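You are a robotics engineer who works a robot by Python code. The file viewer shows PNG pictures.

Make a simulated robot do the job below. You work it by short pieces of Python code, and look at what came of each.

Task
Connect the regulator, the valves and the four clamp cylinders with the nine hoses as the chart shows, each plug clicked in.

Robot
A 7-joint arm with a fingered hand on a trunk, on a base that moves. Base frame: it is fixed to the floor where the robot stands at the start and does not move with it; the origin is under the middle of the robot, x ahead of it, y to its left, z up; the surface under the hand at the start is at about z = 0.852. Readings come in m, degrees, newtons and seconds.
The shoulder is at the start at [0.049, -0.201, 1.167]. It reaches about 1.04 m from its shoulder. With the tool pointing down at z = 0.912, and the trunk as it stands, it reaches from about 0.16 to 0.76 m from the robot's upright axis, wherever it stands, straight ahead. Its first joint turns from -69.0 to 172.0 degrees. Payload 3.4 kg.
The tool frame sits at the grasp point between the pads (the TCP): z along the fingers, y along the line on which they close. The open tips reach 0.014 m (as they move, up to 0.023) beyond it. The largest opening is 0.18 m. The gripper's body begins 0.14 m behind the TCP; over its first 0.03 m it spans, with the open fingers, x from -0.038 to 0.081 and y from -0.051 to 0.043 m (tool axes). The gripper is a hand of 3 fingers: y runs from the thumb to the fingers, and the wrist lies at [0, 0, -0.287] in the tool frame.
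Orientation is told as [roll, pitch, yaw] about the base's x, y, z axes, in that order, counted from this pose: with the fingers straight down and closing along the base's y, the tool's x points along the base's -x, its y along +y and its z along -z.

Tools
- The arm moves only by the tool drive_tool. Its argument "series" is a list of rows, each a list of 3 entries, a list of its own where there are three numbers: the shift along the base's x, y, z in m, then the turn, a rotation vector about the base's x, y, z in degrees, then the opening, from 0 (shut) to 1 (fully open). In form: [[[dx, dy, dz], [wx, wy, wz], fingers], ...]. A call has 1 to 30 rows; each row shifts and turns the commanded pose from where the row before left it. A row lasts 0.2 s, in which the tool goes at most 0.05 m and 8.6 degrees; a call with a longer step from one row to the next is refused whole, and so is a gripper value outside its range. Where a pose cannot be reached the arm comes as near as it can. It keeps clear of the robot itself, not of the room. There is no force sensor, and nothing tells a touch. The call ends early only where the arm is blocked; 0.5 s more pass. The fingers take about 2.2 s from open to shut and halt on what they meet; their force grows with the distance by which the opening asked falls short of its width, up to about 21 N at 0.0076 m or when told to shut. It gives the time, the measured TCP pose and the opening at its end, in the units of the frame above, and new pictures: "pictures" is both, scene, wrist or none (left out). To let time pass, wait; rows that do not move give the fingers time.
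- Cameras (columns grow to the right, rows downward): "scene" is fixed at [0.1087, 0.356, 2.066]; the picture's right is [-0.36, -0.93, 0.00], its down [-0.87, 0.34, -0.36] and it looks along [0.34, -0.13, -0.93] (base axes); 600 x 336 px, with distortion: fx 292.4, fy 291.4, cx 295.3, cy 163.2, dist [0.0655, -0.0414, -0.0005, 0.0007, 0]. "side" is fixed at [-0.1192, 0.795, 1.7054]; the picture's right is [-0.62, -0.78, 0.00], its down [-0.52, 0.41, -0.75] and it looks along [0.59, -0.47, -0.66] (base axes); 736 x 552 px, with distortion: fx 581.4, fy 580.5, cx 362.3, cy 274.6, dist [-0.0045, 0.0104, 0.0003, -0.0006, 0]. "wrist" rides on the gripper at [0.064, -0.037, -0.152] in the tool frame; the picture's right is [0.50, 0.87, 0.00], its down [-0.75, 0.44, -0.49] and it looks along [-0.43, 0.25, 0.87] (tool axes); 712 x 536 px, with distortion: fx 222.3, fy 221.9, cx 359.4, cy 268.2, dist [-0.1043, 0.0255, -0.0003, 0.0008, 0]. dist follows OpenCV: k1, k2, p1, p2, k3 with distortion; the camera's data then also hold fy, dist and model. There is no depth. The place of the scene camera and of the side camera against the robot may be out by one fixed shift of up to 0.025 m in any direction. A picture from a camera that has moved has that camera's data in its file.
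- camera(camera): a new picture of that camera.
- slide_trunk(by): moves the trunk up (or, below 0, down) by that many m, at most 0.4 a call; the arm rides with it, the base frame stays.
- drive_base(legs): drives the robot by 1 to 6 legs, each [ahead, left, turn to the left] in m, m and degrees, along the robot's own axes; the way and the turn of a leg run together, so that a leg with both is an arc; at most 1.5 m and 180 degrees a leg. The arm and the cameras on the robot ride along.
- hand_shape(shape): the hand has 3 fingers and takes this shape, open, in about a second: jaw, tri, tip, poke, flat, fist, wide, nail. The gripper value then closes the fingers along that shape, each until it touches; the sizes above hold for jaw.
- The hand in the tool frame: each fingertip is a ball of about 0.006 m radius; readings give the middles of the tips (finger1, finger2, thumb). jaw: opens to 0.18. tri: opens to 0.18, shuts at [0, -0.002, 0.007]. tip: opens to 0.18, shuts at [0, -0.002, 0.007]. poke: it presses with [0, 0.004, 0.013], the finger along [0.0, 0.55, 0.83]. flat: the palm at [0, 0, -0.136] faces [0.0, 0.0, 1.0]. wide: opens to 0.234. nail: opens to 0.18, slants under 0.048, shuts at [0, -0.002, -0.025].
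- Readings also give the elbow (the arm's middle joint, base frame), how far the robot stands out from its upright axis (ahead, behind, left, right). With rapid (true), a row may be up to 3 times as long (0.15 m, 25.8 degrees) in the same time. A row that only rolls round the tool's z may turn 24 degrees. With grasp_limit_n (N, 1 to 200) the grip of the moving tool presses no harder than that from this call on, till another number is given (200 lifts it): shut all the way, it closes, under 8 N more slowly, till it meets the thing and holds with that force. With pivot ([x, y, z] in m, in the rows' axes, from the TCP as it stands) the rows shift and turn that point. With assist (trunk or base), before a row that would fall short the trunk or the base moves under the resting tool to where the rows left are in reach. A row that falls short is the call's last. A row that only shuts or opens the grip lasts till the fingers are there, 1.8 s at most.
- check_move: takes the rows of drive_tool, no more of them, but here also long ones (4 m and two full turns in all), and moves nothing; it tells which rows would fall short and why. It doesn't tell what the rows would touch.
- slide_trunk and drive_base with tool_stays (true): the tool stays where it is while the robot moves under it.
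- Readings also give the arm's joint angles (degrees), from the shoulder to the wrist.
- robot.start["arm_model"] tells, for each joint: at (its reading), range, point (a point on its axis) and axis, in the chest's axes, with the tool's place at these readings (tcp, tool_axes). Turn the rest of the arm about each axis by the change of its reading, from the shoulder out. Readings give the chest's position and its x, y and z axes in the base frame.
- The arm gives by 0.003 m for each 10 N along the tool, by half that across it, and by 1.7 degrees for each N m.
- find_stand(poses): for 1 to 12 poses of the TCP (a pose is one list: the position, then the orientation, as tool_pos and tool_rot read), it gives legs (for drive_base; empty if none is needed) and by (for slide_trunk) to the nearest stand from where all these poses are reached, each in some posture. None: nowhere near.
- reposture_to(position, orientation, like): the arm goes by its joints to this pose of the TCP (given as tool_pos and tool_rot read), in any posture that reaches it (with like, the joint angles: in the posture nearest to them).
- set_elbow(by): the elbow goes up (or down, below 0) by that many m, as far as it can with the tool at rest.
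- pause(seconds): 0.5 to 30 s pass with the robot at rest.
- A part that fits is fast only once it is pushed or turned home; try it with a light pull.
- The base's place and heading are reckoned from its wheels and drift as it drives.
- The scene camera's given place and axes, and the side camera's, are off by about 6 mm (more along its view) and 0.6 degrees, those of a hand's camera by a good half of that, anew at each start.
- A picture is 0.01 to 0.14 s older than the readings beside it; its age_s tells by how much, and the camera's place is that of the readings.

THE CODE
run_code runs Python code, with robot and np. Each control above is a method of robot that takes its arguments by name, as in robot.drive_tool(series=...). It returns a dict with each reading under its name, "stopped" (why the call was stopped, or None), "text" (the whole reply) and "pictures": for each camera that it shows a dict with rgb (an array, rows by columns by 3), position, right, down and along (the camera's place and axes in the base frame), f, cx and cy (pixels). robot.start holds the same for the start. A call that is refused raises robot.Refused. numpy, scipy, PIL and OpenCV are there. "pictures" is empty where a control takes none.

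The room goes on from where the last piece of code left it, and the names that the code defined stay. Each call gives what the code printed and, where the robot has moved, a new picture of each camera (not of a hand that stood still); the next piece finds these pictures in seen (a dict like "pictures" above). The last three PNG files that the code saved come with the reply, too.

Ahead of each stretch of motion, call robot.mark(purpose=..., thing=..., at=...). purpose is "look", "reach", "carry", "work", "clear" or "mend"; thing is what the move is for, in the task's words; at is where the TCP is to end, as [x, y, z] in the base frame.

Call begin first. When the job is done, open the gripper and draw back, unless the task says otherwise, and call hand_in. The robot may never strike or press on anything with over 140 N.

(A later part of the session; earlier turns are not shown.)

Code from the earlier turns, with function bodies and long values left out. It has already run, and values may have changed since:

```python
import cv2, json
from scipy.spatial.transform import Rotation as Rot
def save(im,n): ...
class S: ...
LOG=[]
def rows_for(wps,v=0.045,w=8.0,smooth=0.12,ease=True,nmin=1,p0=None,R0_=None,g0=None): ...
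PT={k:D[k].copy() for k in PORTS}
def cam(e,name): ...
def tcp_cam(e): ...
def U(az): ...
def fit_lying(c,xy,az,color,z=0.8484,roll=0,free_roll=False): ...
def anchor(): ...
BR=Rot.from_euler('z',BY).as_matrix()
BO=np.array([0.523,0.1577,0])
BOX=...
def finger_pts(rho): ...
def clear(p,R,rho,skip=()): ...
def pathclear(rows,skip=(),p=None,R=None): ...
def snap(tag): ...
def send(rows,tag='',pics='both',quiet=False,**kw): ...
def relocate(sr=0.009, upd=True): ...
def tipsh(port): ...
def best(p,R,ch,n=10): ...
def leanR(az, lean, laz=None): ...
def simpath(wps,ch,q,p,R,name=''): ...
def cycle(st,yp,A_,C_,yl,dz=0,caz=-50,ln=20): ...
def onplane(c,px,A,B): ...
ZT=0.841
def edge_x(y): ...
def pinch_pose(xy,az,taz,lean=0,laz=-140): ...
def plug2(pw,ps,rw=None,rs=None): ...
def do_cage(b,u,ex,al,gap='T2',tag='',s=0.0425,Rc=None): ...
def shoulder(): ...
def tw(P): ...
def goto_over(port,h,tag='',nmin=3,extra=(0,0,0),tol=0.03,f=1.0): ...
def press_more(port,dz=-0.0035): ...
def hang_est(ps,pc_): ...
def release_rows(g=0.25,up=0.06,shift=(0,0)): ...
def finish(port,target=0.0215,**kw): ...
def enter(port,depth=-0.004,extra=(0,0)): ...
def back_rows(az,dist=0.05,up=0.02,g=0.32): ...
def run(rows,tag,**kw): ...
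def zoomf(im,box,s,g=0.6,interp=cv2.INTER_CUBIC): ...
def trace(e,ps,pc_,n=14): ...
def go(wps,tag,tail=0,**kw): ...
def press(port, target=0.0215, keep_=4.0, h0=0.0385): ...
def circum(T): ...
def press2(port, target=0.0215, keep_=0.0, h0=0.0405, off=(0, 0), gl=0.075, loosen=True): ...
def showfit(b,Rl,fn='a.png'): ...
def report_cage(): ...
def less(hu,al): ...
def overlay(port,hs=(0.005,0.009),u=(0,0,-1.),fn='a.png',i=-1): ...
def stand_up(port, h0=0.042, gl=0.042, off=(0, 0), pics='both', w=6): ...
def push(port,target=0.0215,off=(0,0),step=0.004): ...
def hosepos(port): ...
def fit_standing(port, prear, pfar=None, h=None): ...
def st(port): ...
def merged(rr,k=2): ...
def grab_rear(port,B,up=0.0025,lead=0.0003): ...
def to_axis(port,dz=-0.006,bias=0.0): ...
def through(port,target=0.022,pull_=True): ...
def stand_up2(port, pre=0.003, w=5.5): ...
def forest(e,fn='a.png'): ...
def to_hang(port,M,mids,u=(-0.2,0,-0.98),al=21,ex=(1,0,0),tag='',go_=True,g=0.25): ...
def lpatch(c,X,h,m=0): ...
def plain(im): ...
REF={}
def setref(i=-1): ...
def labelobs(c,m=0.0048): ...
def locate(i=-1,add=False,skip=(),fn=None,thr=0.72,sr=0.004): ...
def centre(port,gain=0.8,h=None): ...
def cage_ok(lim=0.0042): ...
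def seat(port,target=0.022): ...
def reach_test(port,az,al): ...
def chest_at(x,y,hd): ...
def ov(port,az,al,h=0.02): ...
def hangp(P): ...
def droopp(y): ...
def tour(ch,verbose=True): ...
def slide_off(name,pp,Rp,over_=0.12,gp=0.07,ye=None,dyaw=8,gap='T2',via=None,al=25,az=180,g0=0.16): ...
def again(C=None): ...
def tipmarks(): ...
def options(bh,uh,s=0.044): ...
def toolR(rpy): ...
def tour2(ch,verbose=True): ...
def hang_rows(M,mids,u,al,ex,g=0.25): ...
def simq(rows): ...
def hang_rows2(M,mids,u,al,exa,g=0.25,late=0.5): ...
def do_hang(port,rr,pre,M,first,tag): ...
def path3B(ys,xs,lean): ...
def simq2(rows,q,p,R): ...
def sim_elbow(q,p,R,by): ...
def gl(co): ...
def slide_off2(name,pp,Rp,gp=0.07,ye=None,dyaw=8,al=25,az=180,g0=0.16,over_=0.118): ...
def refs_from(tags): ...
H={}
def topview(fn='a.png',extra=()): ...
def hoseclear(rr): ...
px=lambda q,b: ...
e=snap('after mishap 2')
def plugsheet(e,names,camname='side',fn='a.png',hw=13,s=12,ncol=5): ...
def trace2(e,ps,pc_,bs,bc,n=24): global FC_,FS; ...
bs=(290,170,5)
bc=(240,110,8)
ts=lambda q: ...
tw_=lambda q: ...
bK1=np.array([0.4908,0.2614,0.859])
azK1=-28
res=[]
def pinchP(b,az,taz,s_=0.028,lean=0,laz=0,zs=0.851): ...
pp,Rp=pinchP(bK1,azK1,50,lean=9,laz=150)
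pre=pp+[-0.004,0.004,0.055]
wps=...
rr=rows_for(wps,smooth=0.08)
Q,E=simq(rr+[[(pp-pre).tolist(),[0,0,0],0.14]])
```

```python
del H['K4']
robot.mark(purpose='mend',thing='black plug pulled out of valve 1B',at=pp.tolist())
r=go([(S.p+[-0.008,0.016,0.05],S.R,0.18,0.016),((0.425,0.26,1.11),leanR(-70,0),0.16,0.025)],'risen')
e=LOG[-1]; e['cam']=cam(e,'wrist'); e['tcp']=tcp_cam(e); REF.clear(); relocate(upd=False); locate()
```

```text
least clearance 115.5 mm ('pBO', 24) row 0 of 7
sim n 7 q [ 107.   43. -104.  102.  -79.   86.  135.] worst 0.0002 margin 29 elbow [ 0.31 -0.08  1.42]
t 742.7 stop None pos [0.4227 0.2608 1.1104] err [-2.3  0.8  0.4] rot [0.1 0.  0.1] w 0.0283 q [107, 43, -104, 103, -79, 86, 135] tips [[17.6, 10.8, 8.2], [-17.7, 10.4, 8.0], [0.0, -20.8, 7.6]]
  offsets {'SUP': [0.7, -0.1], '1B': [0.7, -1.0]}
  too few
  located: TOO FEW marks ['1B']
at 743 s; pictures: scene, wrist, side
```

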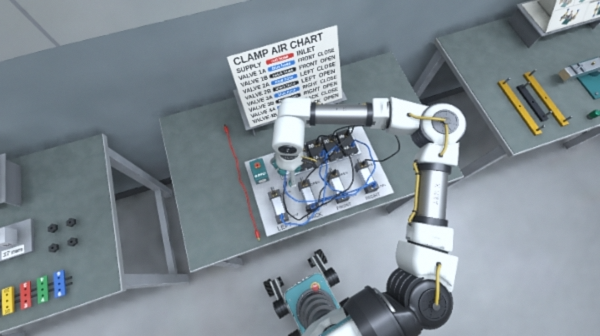

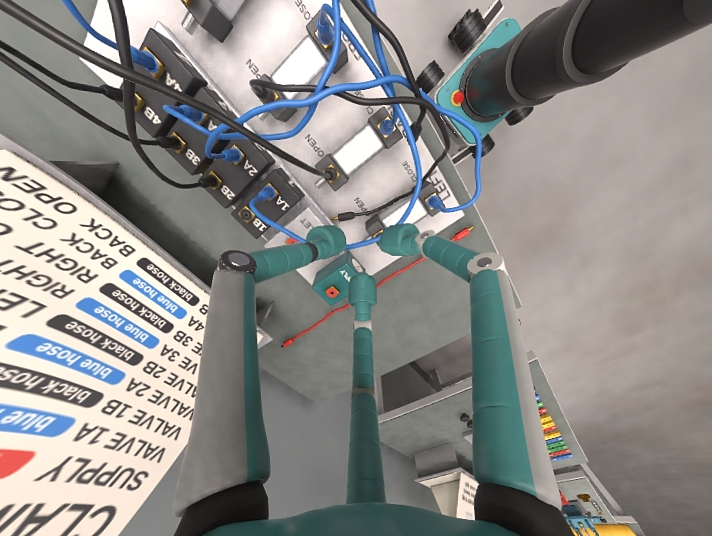

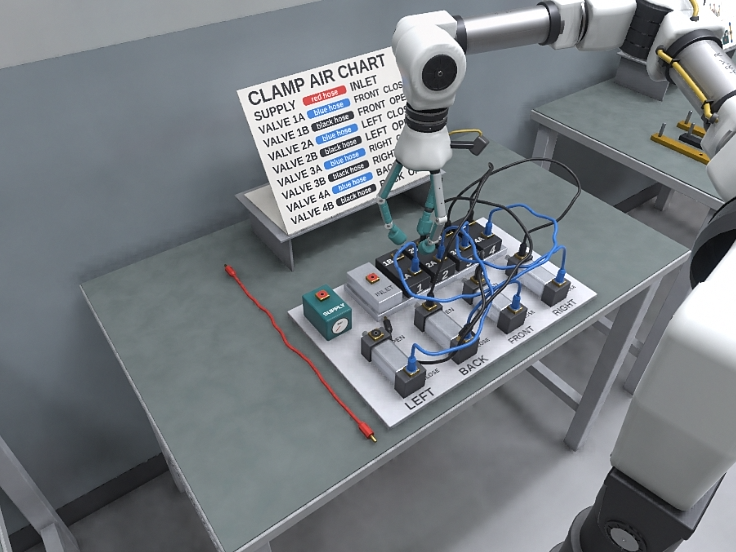

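```python
anchor()
wps=[((0.44,0.345,1.10),leanR(-5,3,150),0.14,0.03),((0.448,0.365,1.04),leanR(38,7,150),0.14,0.03),((0.45,0.345,0.97),Rp,0.14,0.025),(pre+[-0.003,0.012,0.012],Rp,0.14,0.018),(pre,Rp,0.14,0.012)]
hoseclear(rows_for(wps,smooth=0.08)); r=go(wps,'pre K1 pinch',smooth=0.08,tail=1)
REF.clear(); locate(); e=LOG[-1]; b,Rl,azl=fit_lying(e['cam'],bK1[:2],azK1,'k',z=0.8585); print(b,azl); showfit(b,Rl)
```

```text
B2:67 B2:66 B2:65 B2:63 B2:64 B2:64 B2:65 B2:67 B2:67 B2:62 B2:57 B2:54 B2:51 B2:48 B2:37 B2:27 B2:19 B2:8 B2:-4 B2:1 B2:6 B2:-3 B2:-5
  least clearance 19.1 mm ('cylL', 24) row 20 of 23
sim n 23 q [  91.   35. -111.   96. -101.   72.   23.] worst 0.0002 margin 29 elbow [ 0.34 -0.02  1.34]
t 747.9 stop None pos [0.4594 0.2758 0.9157] err [ 0.2 -1.  -2.7] rot [-0.1  0.2  0.2] w 0.0251 q [91, 35, -111, 97, -101, 72, 23] tips [[17.1, 10.0, 7.3], [-16.8, 9.8, 8.3], [-0.5, -19.3, 7.9]]
  located with SUP INL 1B LO res 0.29 tcp-S.p [ 0.5 -0.1 -3.8] rot [-0.05  0.23 -0.02]
[0.4915 0.2623 0.8585] -28.994938792479815
at 748 s; pictures: scene, wrist, side, a.png
```

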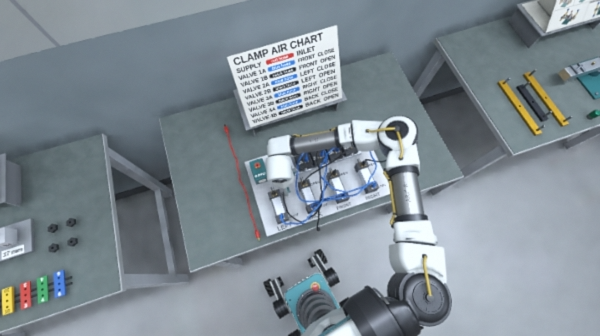

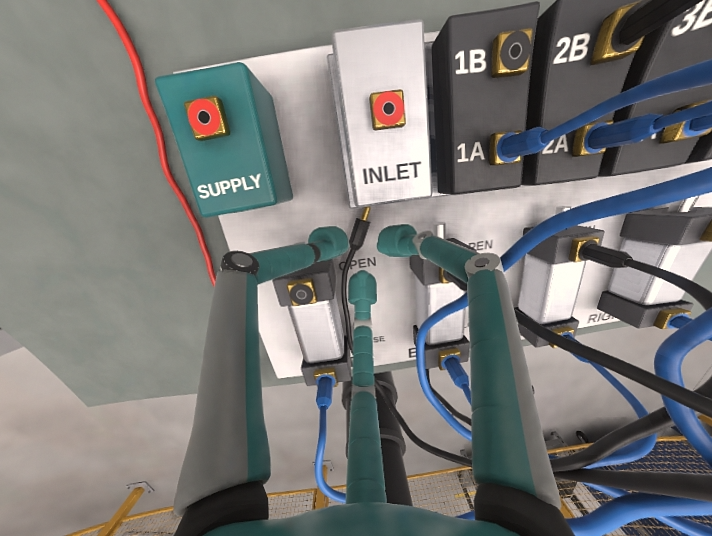

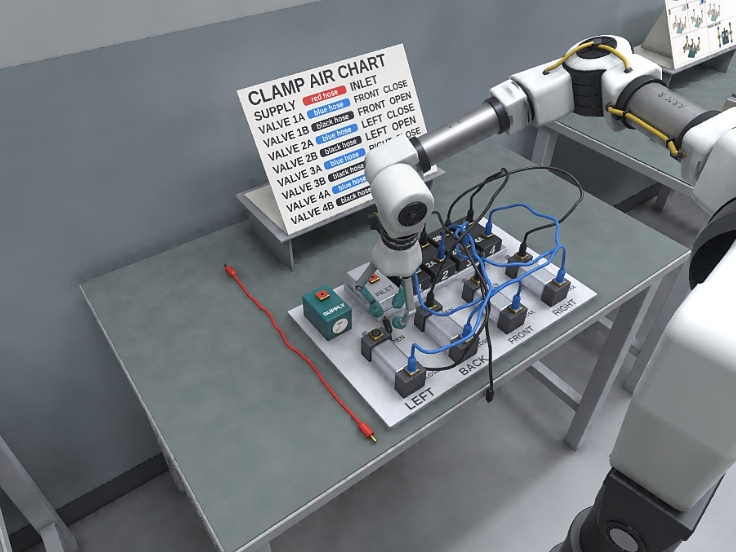

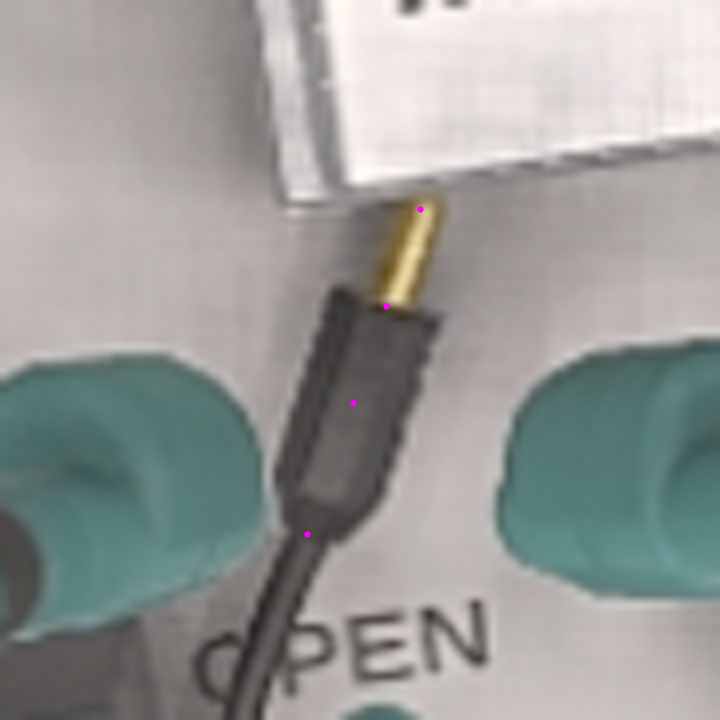

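```python
e2=snap('pre K1 pinch 2'); e2['cam']=e['cam']; e2['tcp']=e['tcp']; e=e2
save(zoomf(e['pics']['side']['rgb'],(370,160,600,420),5,0.75),'a.png'); save(zoomf(e['pics']['scene']['rgb'],(260,130,400,245),10,0.75),'b.png'); save(zoomf(e['pics']['wrist']['rgb'],(280,200,712,536),3,0.75),'c.png')
```

```text
at 748 s; pictures: a.png, b.png, c.png
```

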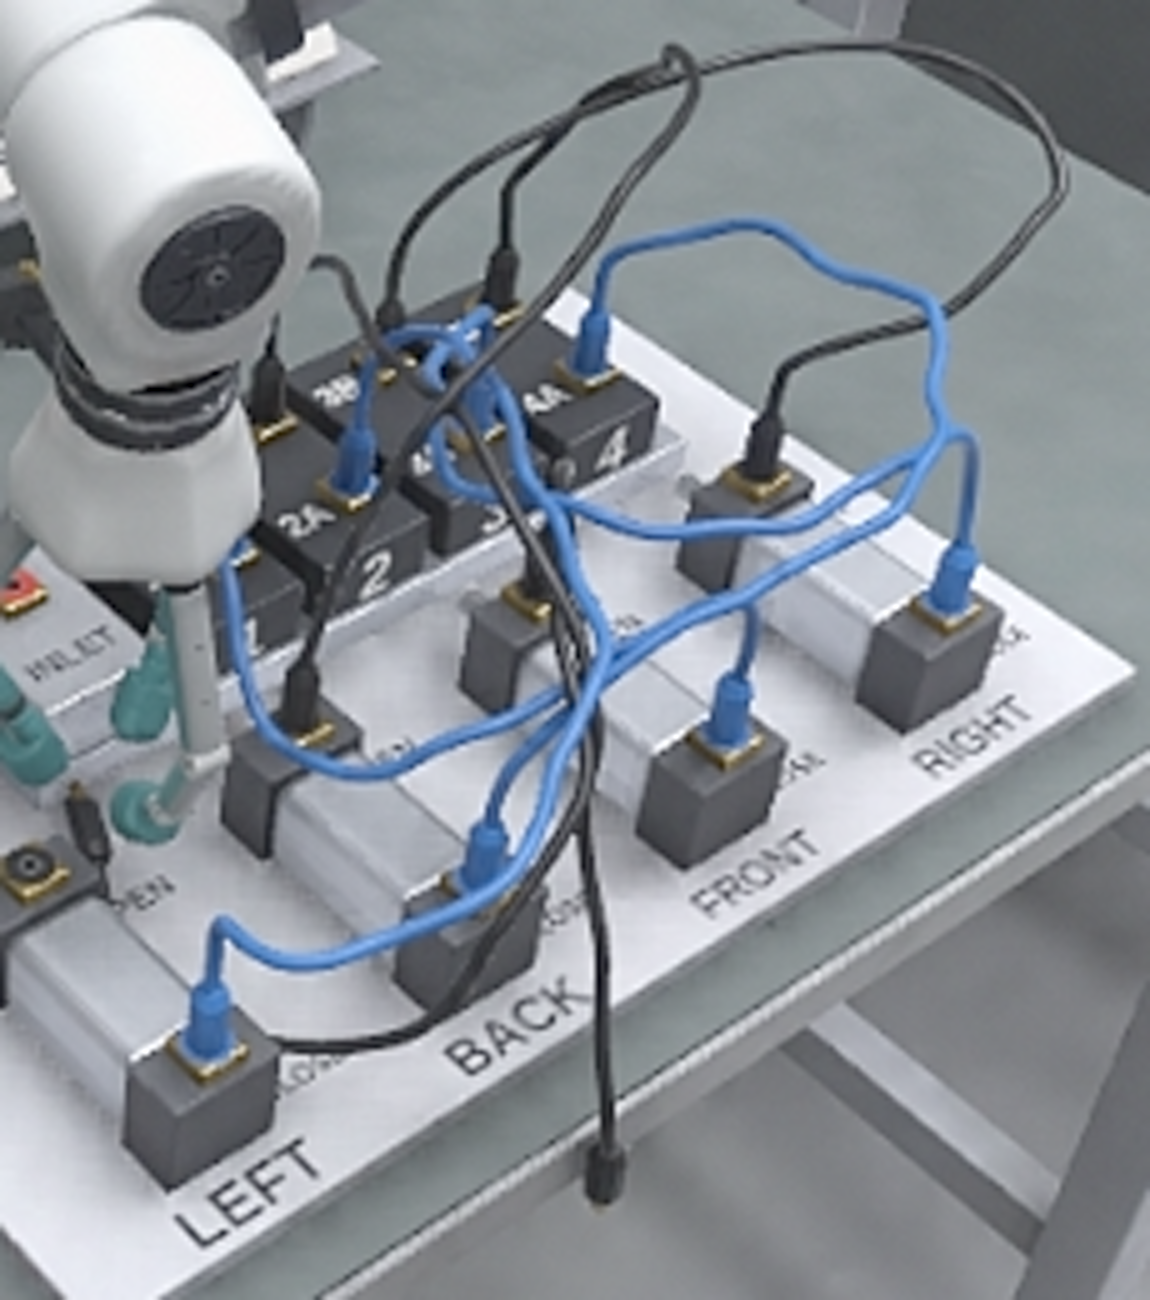

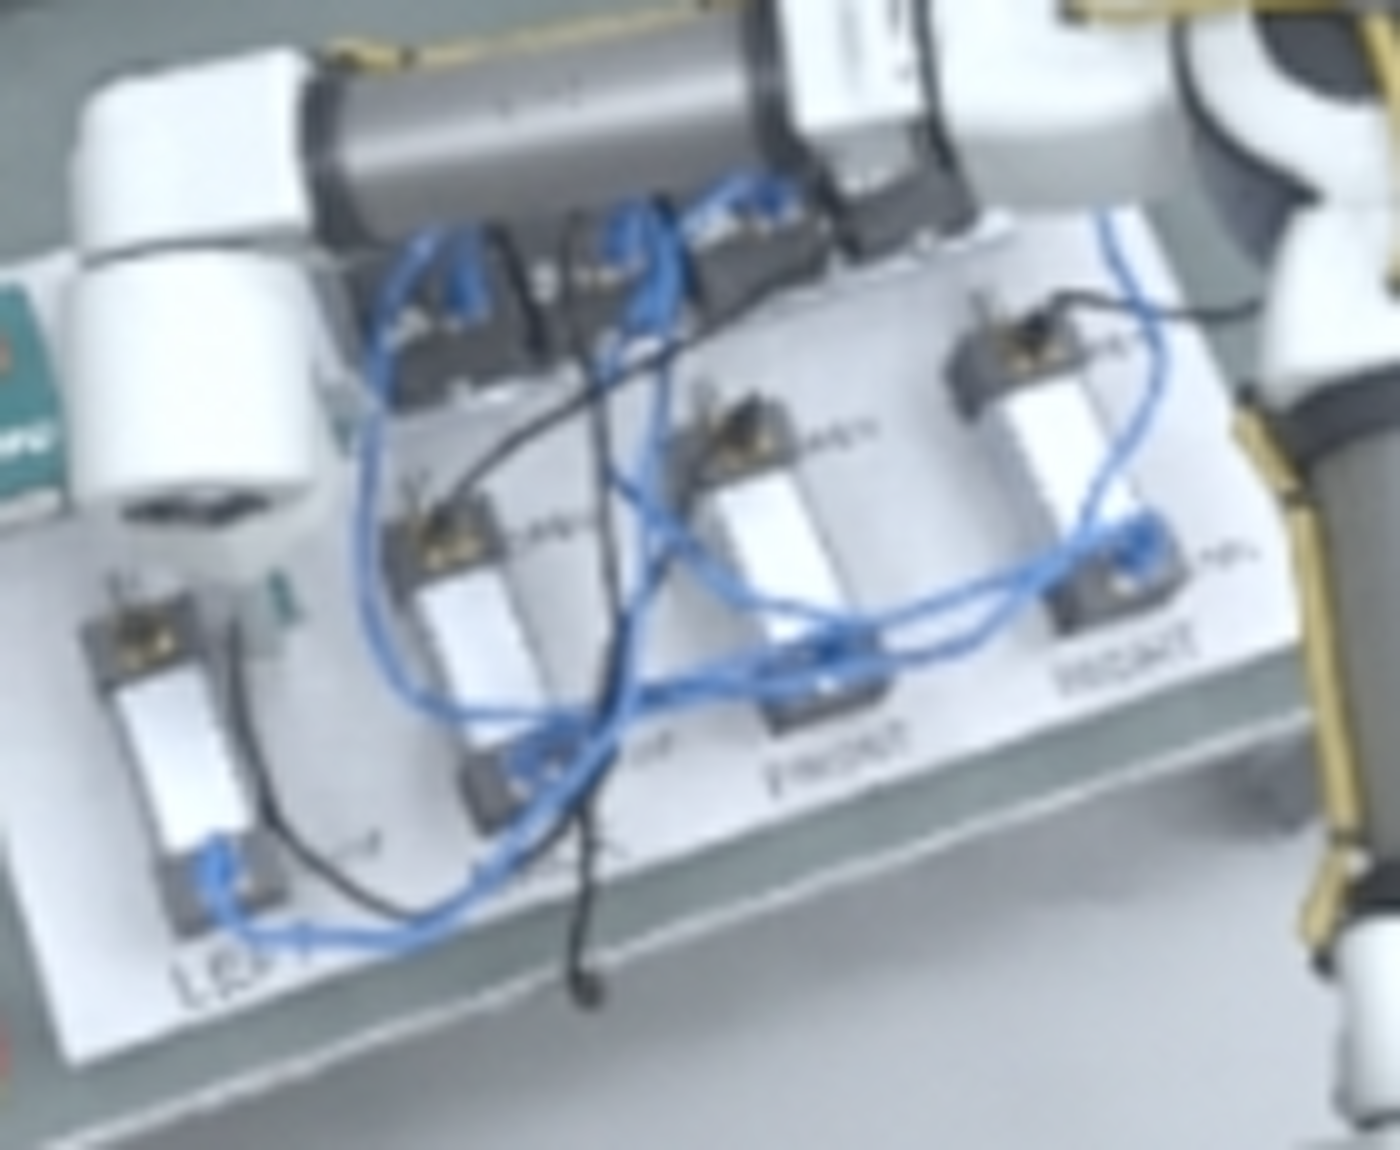

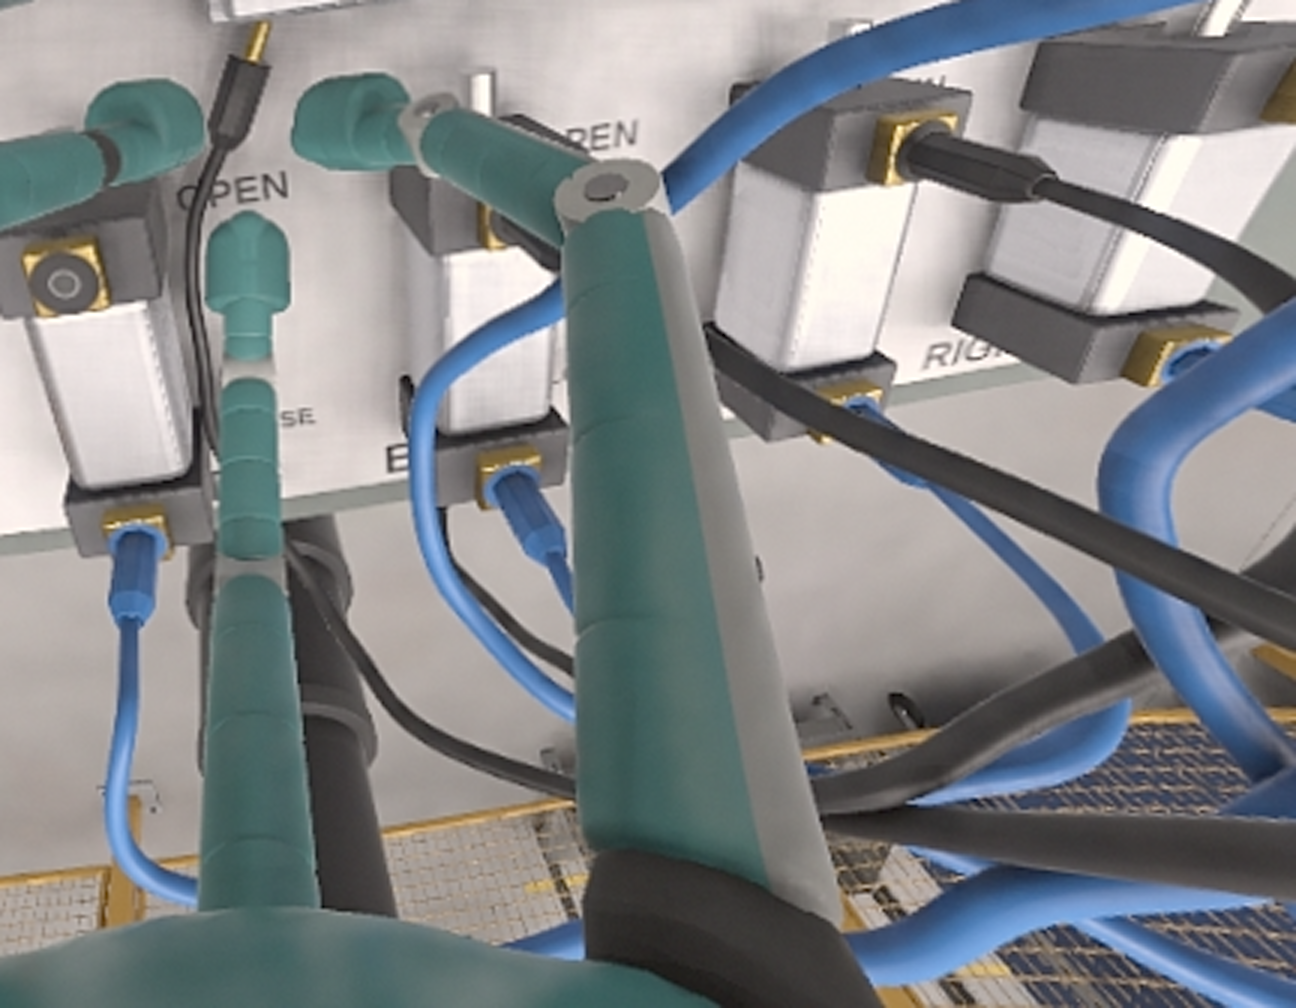

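```python
import inspect
from PIL import Image
e=LOG[-1]; print(e['tag'])
Image.fromarray(e['pics']['side']['rgb']).crop((280,150,700,500)).resize((1260,1050),Image.LANCZOS).save('a.png')
Image.fromarray(e['pics']['scene']['rgb']).crop((230,90,430,270)).resize((1200,1080),Image.LANCZOS).save('b.png')
Image.fromarray(e['pics']['wrist']['rgb']).resize((1424,1072),Image.LANCZOS).save('c.png')
print({k:np.round(v,4).tolist() for k,v in PT.items()}); print(H.keys())
```

```text
pre K1 pinch 2
{'SUP': [0.573, 0.356, 0.9182], 'INL': [0.5585, 0.2416, 0.9102], '1B': [0.5801, 0.1555, 0.9102], '2B': [0.5774, 0.0854, 0.9103], '3B': [0.5747, 0.0154, 0.9102], '4B': [0.5719, -0.0547, 0.9103], '1A': [0.523, 0.1577, 0.9102], '2A': [0.5202, 0.0877, 0.9102], '3A': [0.5175, 0.0175, 0.9102], '4A': [0.5147, -0.0523, 0.9102], 'LO': [0.4376, 0.3314, 0.9063], 'BO': [0.4326, 0.2013, 0.9063], 'FO': [0.4273, 0.0713, 0.9063], 'RO': [0.4223, -0.0587, 0.9063], 'LC': [0.3354, 0.3356, 0.9063], 'BC': [0.3302, 0.2054, 0.9063], 'FC': [0.3253, 0.0754, 0.9063], 'RC': [0.3202, -0.0546, 0.9063]}
dict_keys(['K1', 'B2', 'B3', 'K2', 'B1', 'B4', 'K3'])
at 748 s; pictures: a.png, b.png, c.png
```

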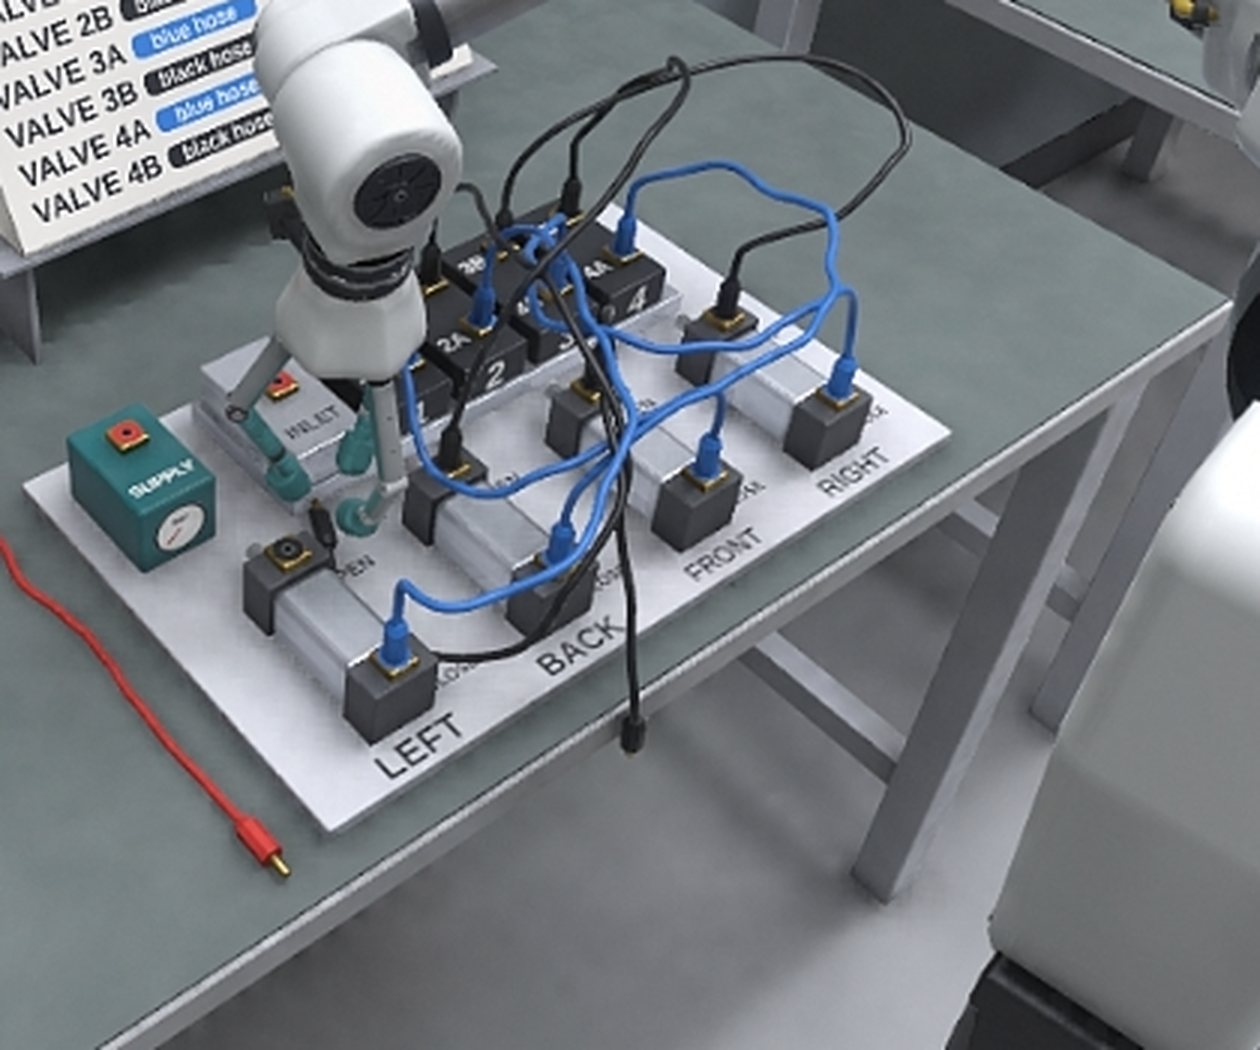

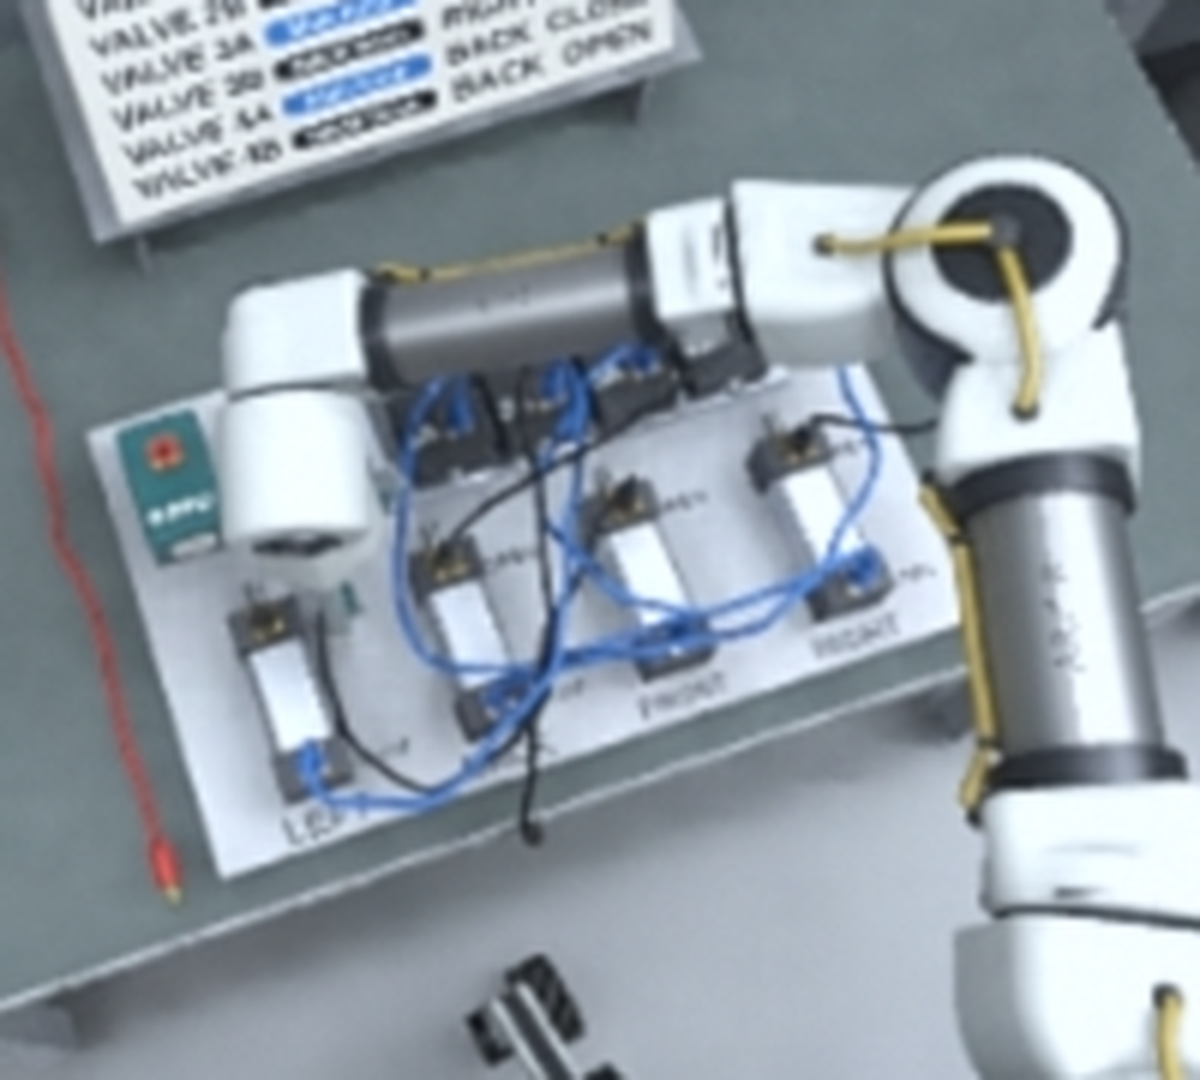

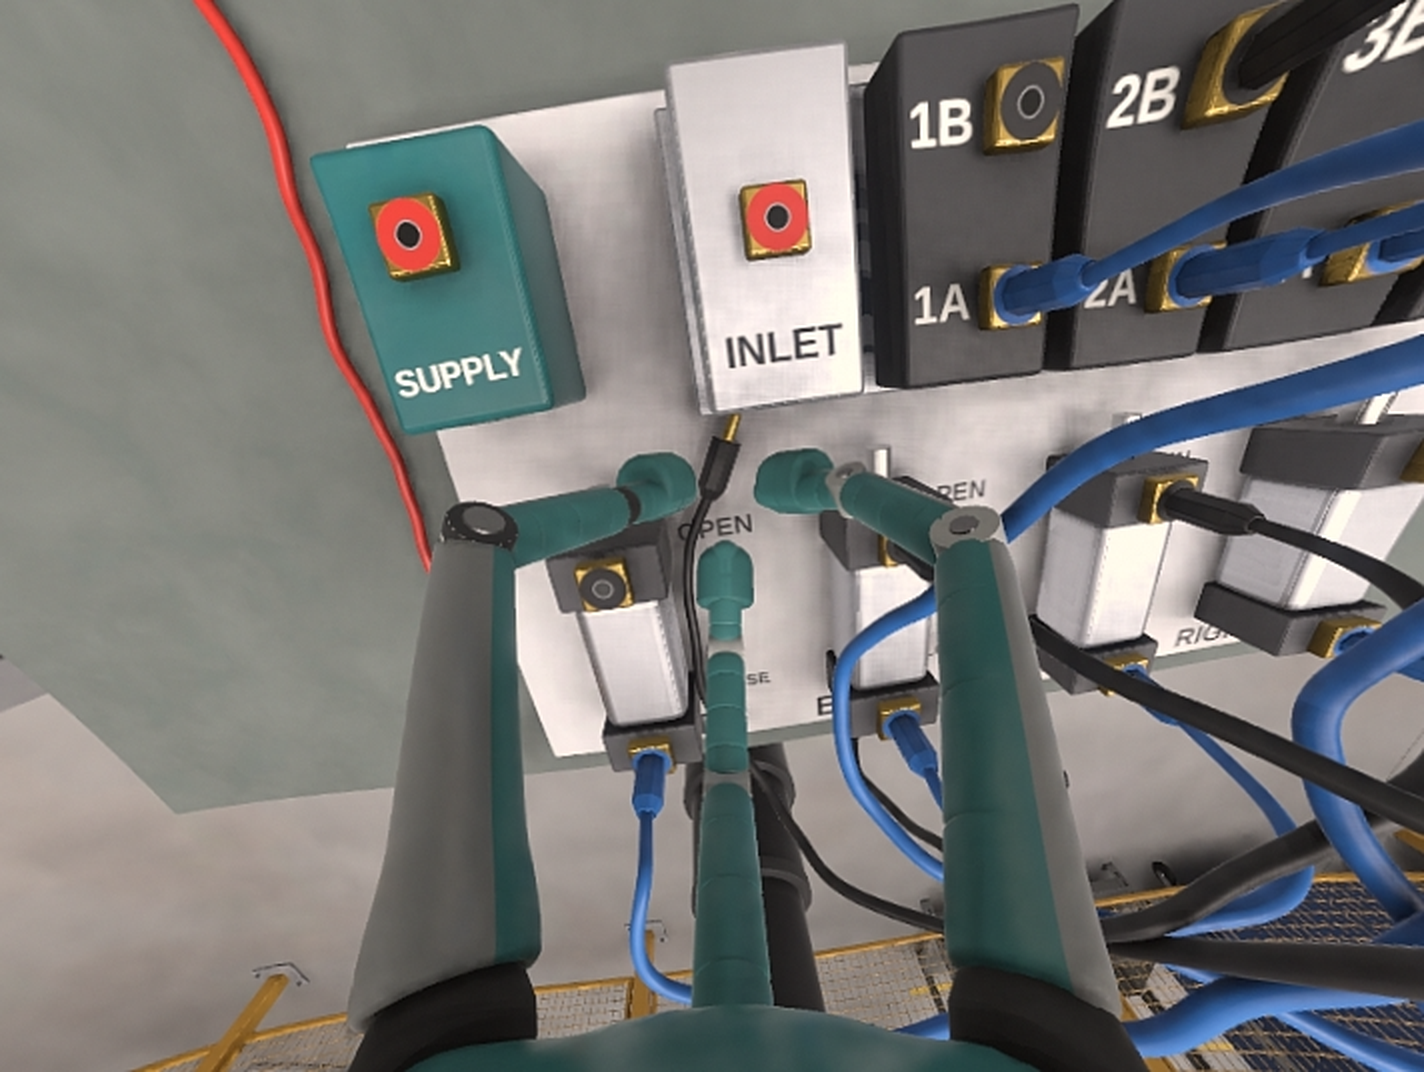

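```python
sd=np.mean([robot.camera(camera='side')['pictures']['side']['rgb'].astype(float) for _ in range(6)],0).astype(np.uint8)
wr=np.mean([robot.camera(camera='wrist')['pictures']['wrist']['rgb'].astype(float) for _ in range(3)],0).astype(np.uint8)
sc=np.mean([robot.camera(camera='scene')['pictures']['scene']['rgb'].astype(float) for _ in range(6)],0).astype(np.uint8)
def zz(im,box,s,g=0.65):
    x0,y0,x1,y1=box; c=(255*(im[y0:y1,x0:x1]/255.)**g).astype(np.uint8); return cv2.resize(c,None,fx=s,fy=s,interpolation=cv2.INTER_CUBIC)
Image.fromarray(zz(sd,(420,205,530,380),7)).save('a.png')
Image.fromarray(zz(wr,(480,280,712,536),5)).save('b.png')
Image.fromarray(zz(sc,(285,145,350,240),12)).save('c.png')
```

```text
at 748 s; pictures: a.png, b.png, c.png
```

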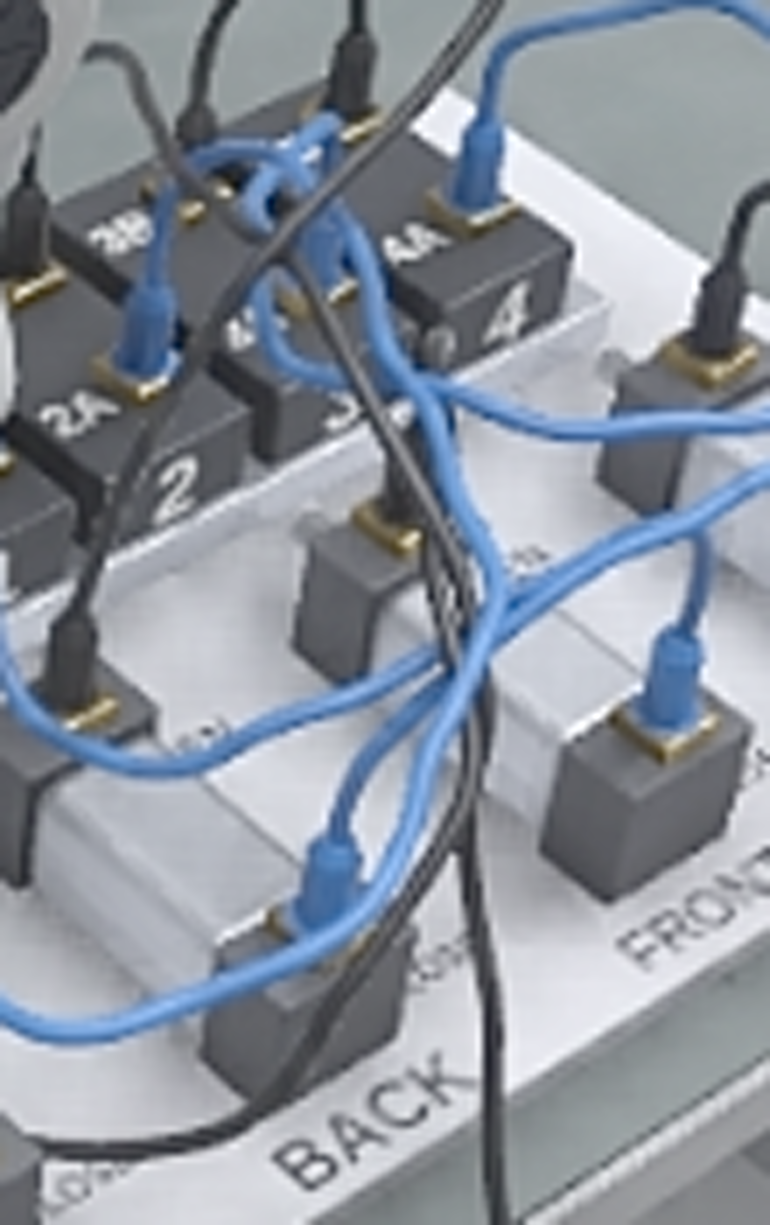

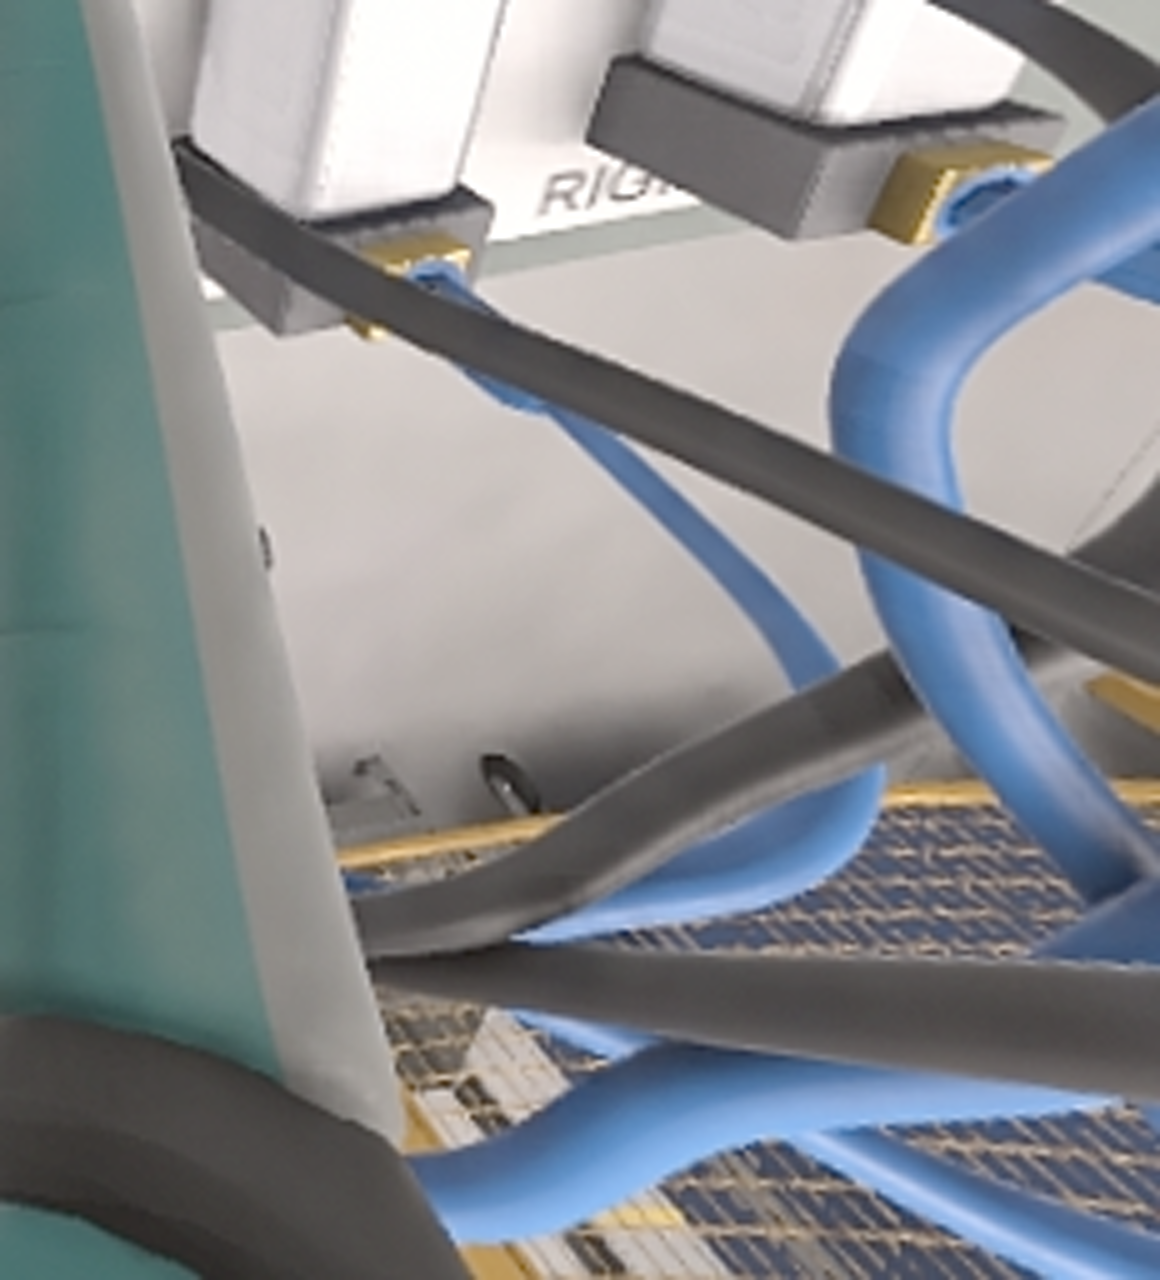

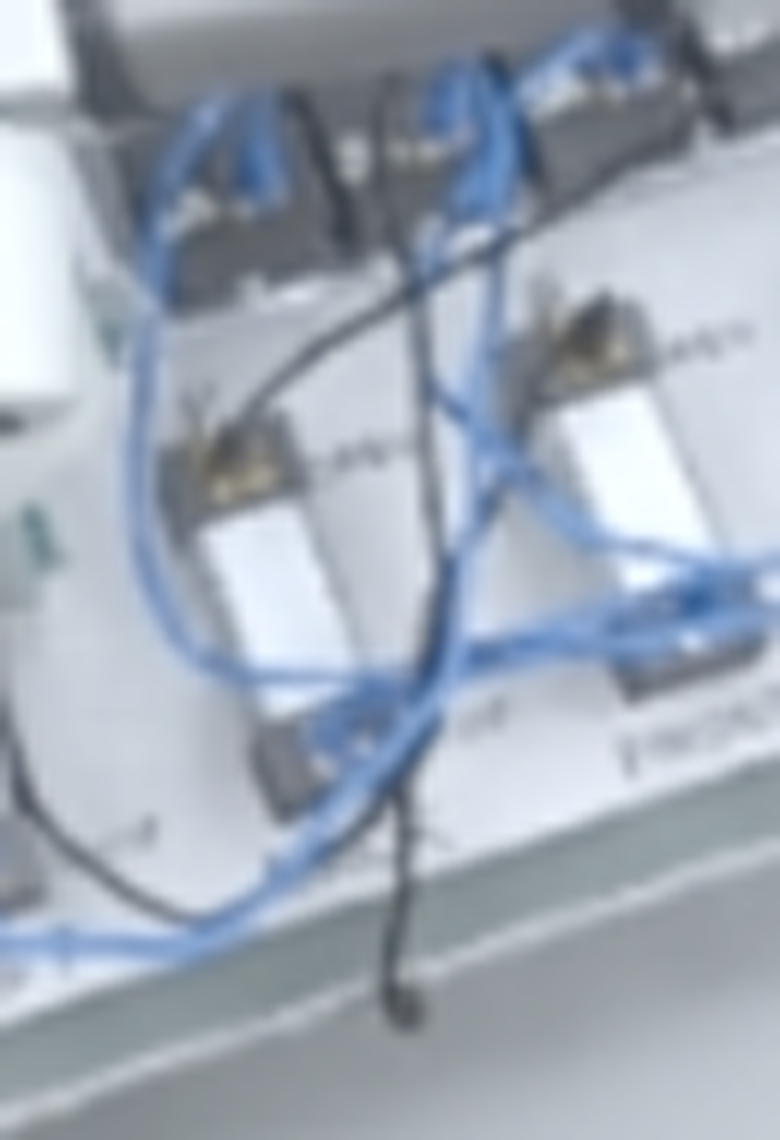

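```python
anchor(); b1=b+[0,-0.0006,0]
pp,Rp=pinchP(b1,azl,50,lean=9,laz=150); print(pp,S.p,np.degrees(Rot.from_matrix(Rp@S.R.T).magnitude()))
robot.mark(purpose='mend',thing='pulled-out black plug lying on the plate',at=pp.tolist())
rows=rows_for([(pp+[0,0,0.02],Rp,0.14,0.016),(pp+[0,0,0.001],Rp,0.14,0.009)],nmin=4)
pathclear(rows)
r=send(rows+[[[0,0,0],[0,0,0],0.12],[[0,0,0],[0,0,0],0.07]],'pinch K1')
print(r['gripper_width'],np.round(np.array(r['fingertips'])*1e3,1))
e=LOG[-1]; e['cam']=cam(e,'wrist'); e['tcp']=tcp_cam(e)
Image.fromarray(zz(e['pics']['wrist']['rgb'],(300,200,420,320),8)).save('a.png')
```

```text
[0.4641 0.2735 0.8634] [0.4597 0.2767 0.9146] 9.795820035834983e-15
  least clearance -2.7 mm ('board', 24) row 5 of 6
t 750.8 stop None pos [0.4653 0.2731 0.865 ] err [ 1.2 -0.5  0.6] rot [-0.1  0.2  0.3] w 0.0194 q [87, 33, -112, 93, -104, 68, 23] tips [[4.0, 5.8, 3.2], [-3.8, 6.7, 4.3], [0.2, -14.0, 5.6]]
0.0194 [[  4.    5.8   3.2]
 [ -3.8   6.7   4.3]
 [  0.2 -14.    5.6]]
at 751 s; pictures: scene, wrist, side, a.png
```

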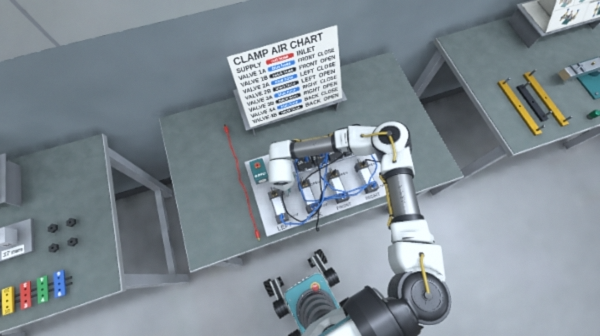

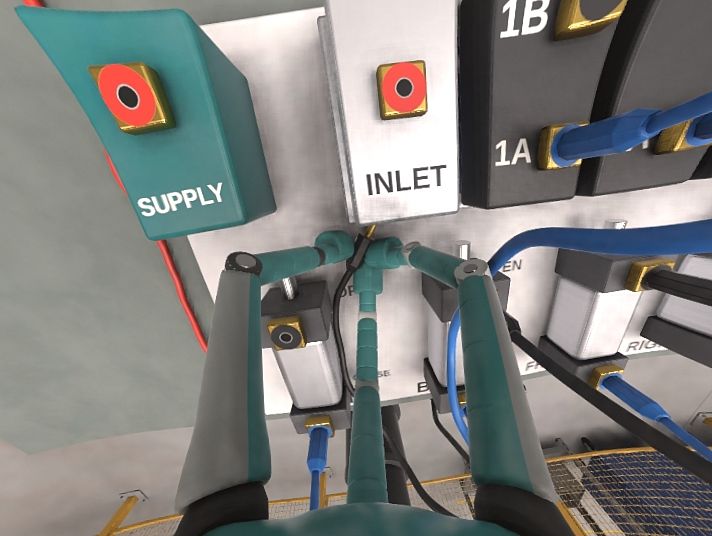

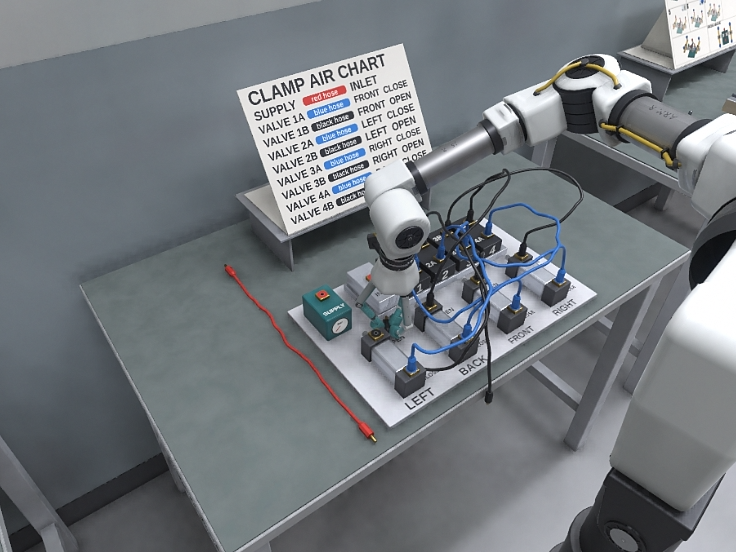

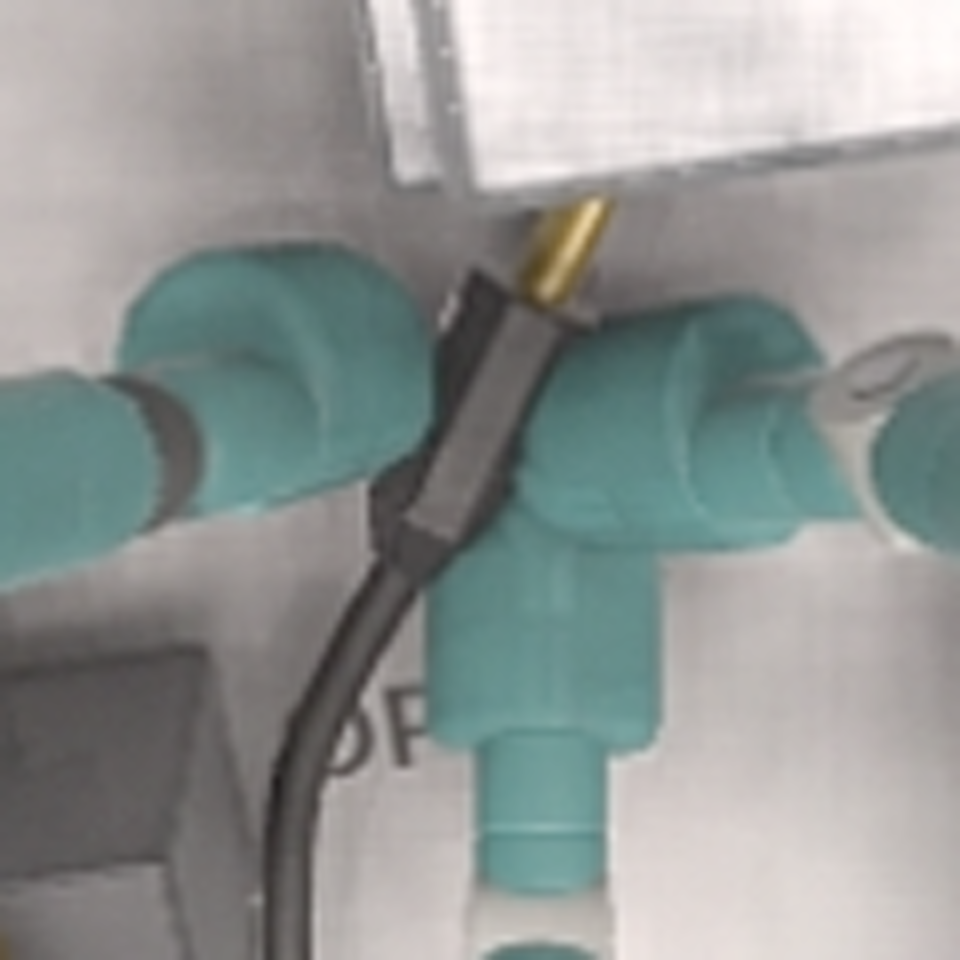

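```python
print(S.r['robot x, y, heading'], S.r['joint angles'], [ (j['range']) for j in robot.start['arm_model']['joints']] if 'joints' in robot.start['arm_model'] else robot.start['arm_model'])
print([round(edge_x(y),3) for y in (0.2,0.3,0.4)])
M2=hang_est((491,395),(318.5,228.5))
for k in ('B3','B2'): print(k,np.round(H[k],3).tolist())
```

```text
[-0.0659, 0.3242, 7.7] [86.7, 33.4, -112.1, 93.1, -104.5, 68.1, 22.6] {'at': [119.37, 15.73, -72.9, 86.84, -66.53, 113.29, 169.51], 'range': [[-66.0, 170.0], [-23.0, 147.0], [-147.0, 147.0], [2.0, 144.0], [-164.0, 164.0], [-115.0, 115.0], [-172.0, 172.0]], 'point': [[0.0158, -0.1233, 0.0006], [0.0158, -0.1982, 0.0008], [0.1124, -0.2294, 0.0557], [0.3405, -0.2726, 0.196], [0.3815, -0.18, 0.2569], [0.3472, 0.0505, 0.3485], [0.3528, 0.0503, 0.2938]], 'axis': [[-0.0002, -1.0, 0.0024], [0.4935, -0.0022, -0.8698], [0.8371, -0.2701, 0.4756], [-0.541, -0.281, 0.7926], [0.1264, 0.9046, 0.407], [-0.9781, 0.182, -0.1007], [0.1018, -0.0037, -0.9948]], 'slides': [False, False, False, False, False, False, False], 'tcp': [0.3764, 0.0495, 0.0628], 'tool_axes': [[-0.9948, 0.0, -0.1018], [0.0003, 1.0, -0.0037], [0.1018, -0.0037, -0.9948]]}
[0.256, 0.26, 0.264]
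  hanging plug middle [0.2491 0.2061 0.8124] [[-0.3, -0.1], [0.1, 0.1]]
B3 [[0.525, 0.086, 0.929], [0.516, 0.09, 0.952], [0.507, 0.092, 0.975], [0.494, 0.092, 0.995], [0.477, 0.097, 1.012], [0.458, 0.105, 1.025], [0.436, 0.115, 1.032], [0.414, 0.124, 1.028], [0.395, 0.132, 1.016], [0.373, 0.142, 1.014], [0.352, 0.154, 1.018], [0.331, 0.167, 1.021], [0.314, 0.179, 1.011], [0.311, 0.183, 0.987], [0.307, 0.192, 0.965], [0.297, 0.211, 0.957], [0.286, 0.231, 0.966], [0.276, 0.248, 0.981], [0.268, 0.267, 0.992], [0.27, 0.291, 0.991], [0.282, 0.312, 0.985], [0.295, 0.332, 0.981], [0.317, 0.341, 0.979], [0.326, 0.34, 0.957]]
B2 [[0.516, 0.167, 0.953], [0.515, 0.175, 0.973], [0.519, 0.19, 0.986], [0.513, 0.209, 0.995], [0.503, 0.226, 1.002], [0.491, 0.242, 1.008], [0.477, 0.256, 1.016], [0.461, 0.268, 1.025], [0.444, 0.279, 1.031], [0.425, 0.287, 1.03], [0.405, 0.292, 1.024], [0.384, 0.292, 1.021], [0.364, 0.284, 1.021], [0.349, 0.269, 1.019], [0.338, 0.251, 1.02], [0.331, 0.231, 1.02], [0.326, 0.211, 1.016], [0.322, 0.19, 1.011], [0.319, 0.17, 1.008], [0.319, 0.148, 1.005], [0.32, 0.128, 1.0], [0.321, 0.109, 0.99], [0.319, 0.095, 0.975], [0.318, 0.087, 0.955]]
at 751 s; pictures: none, as the robot has not moved
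```

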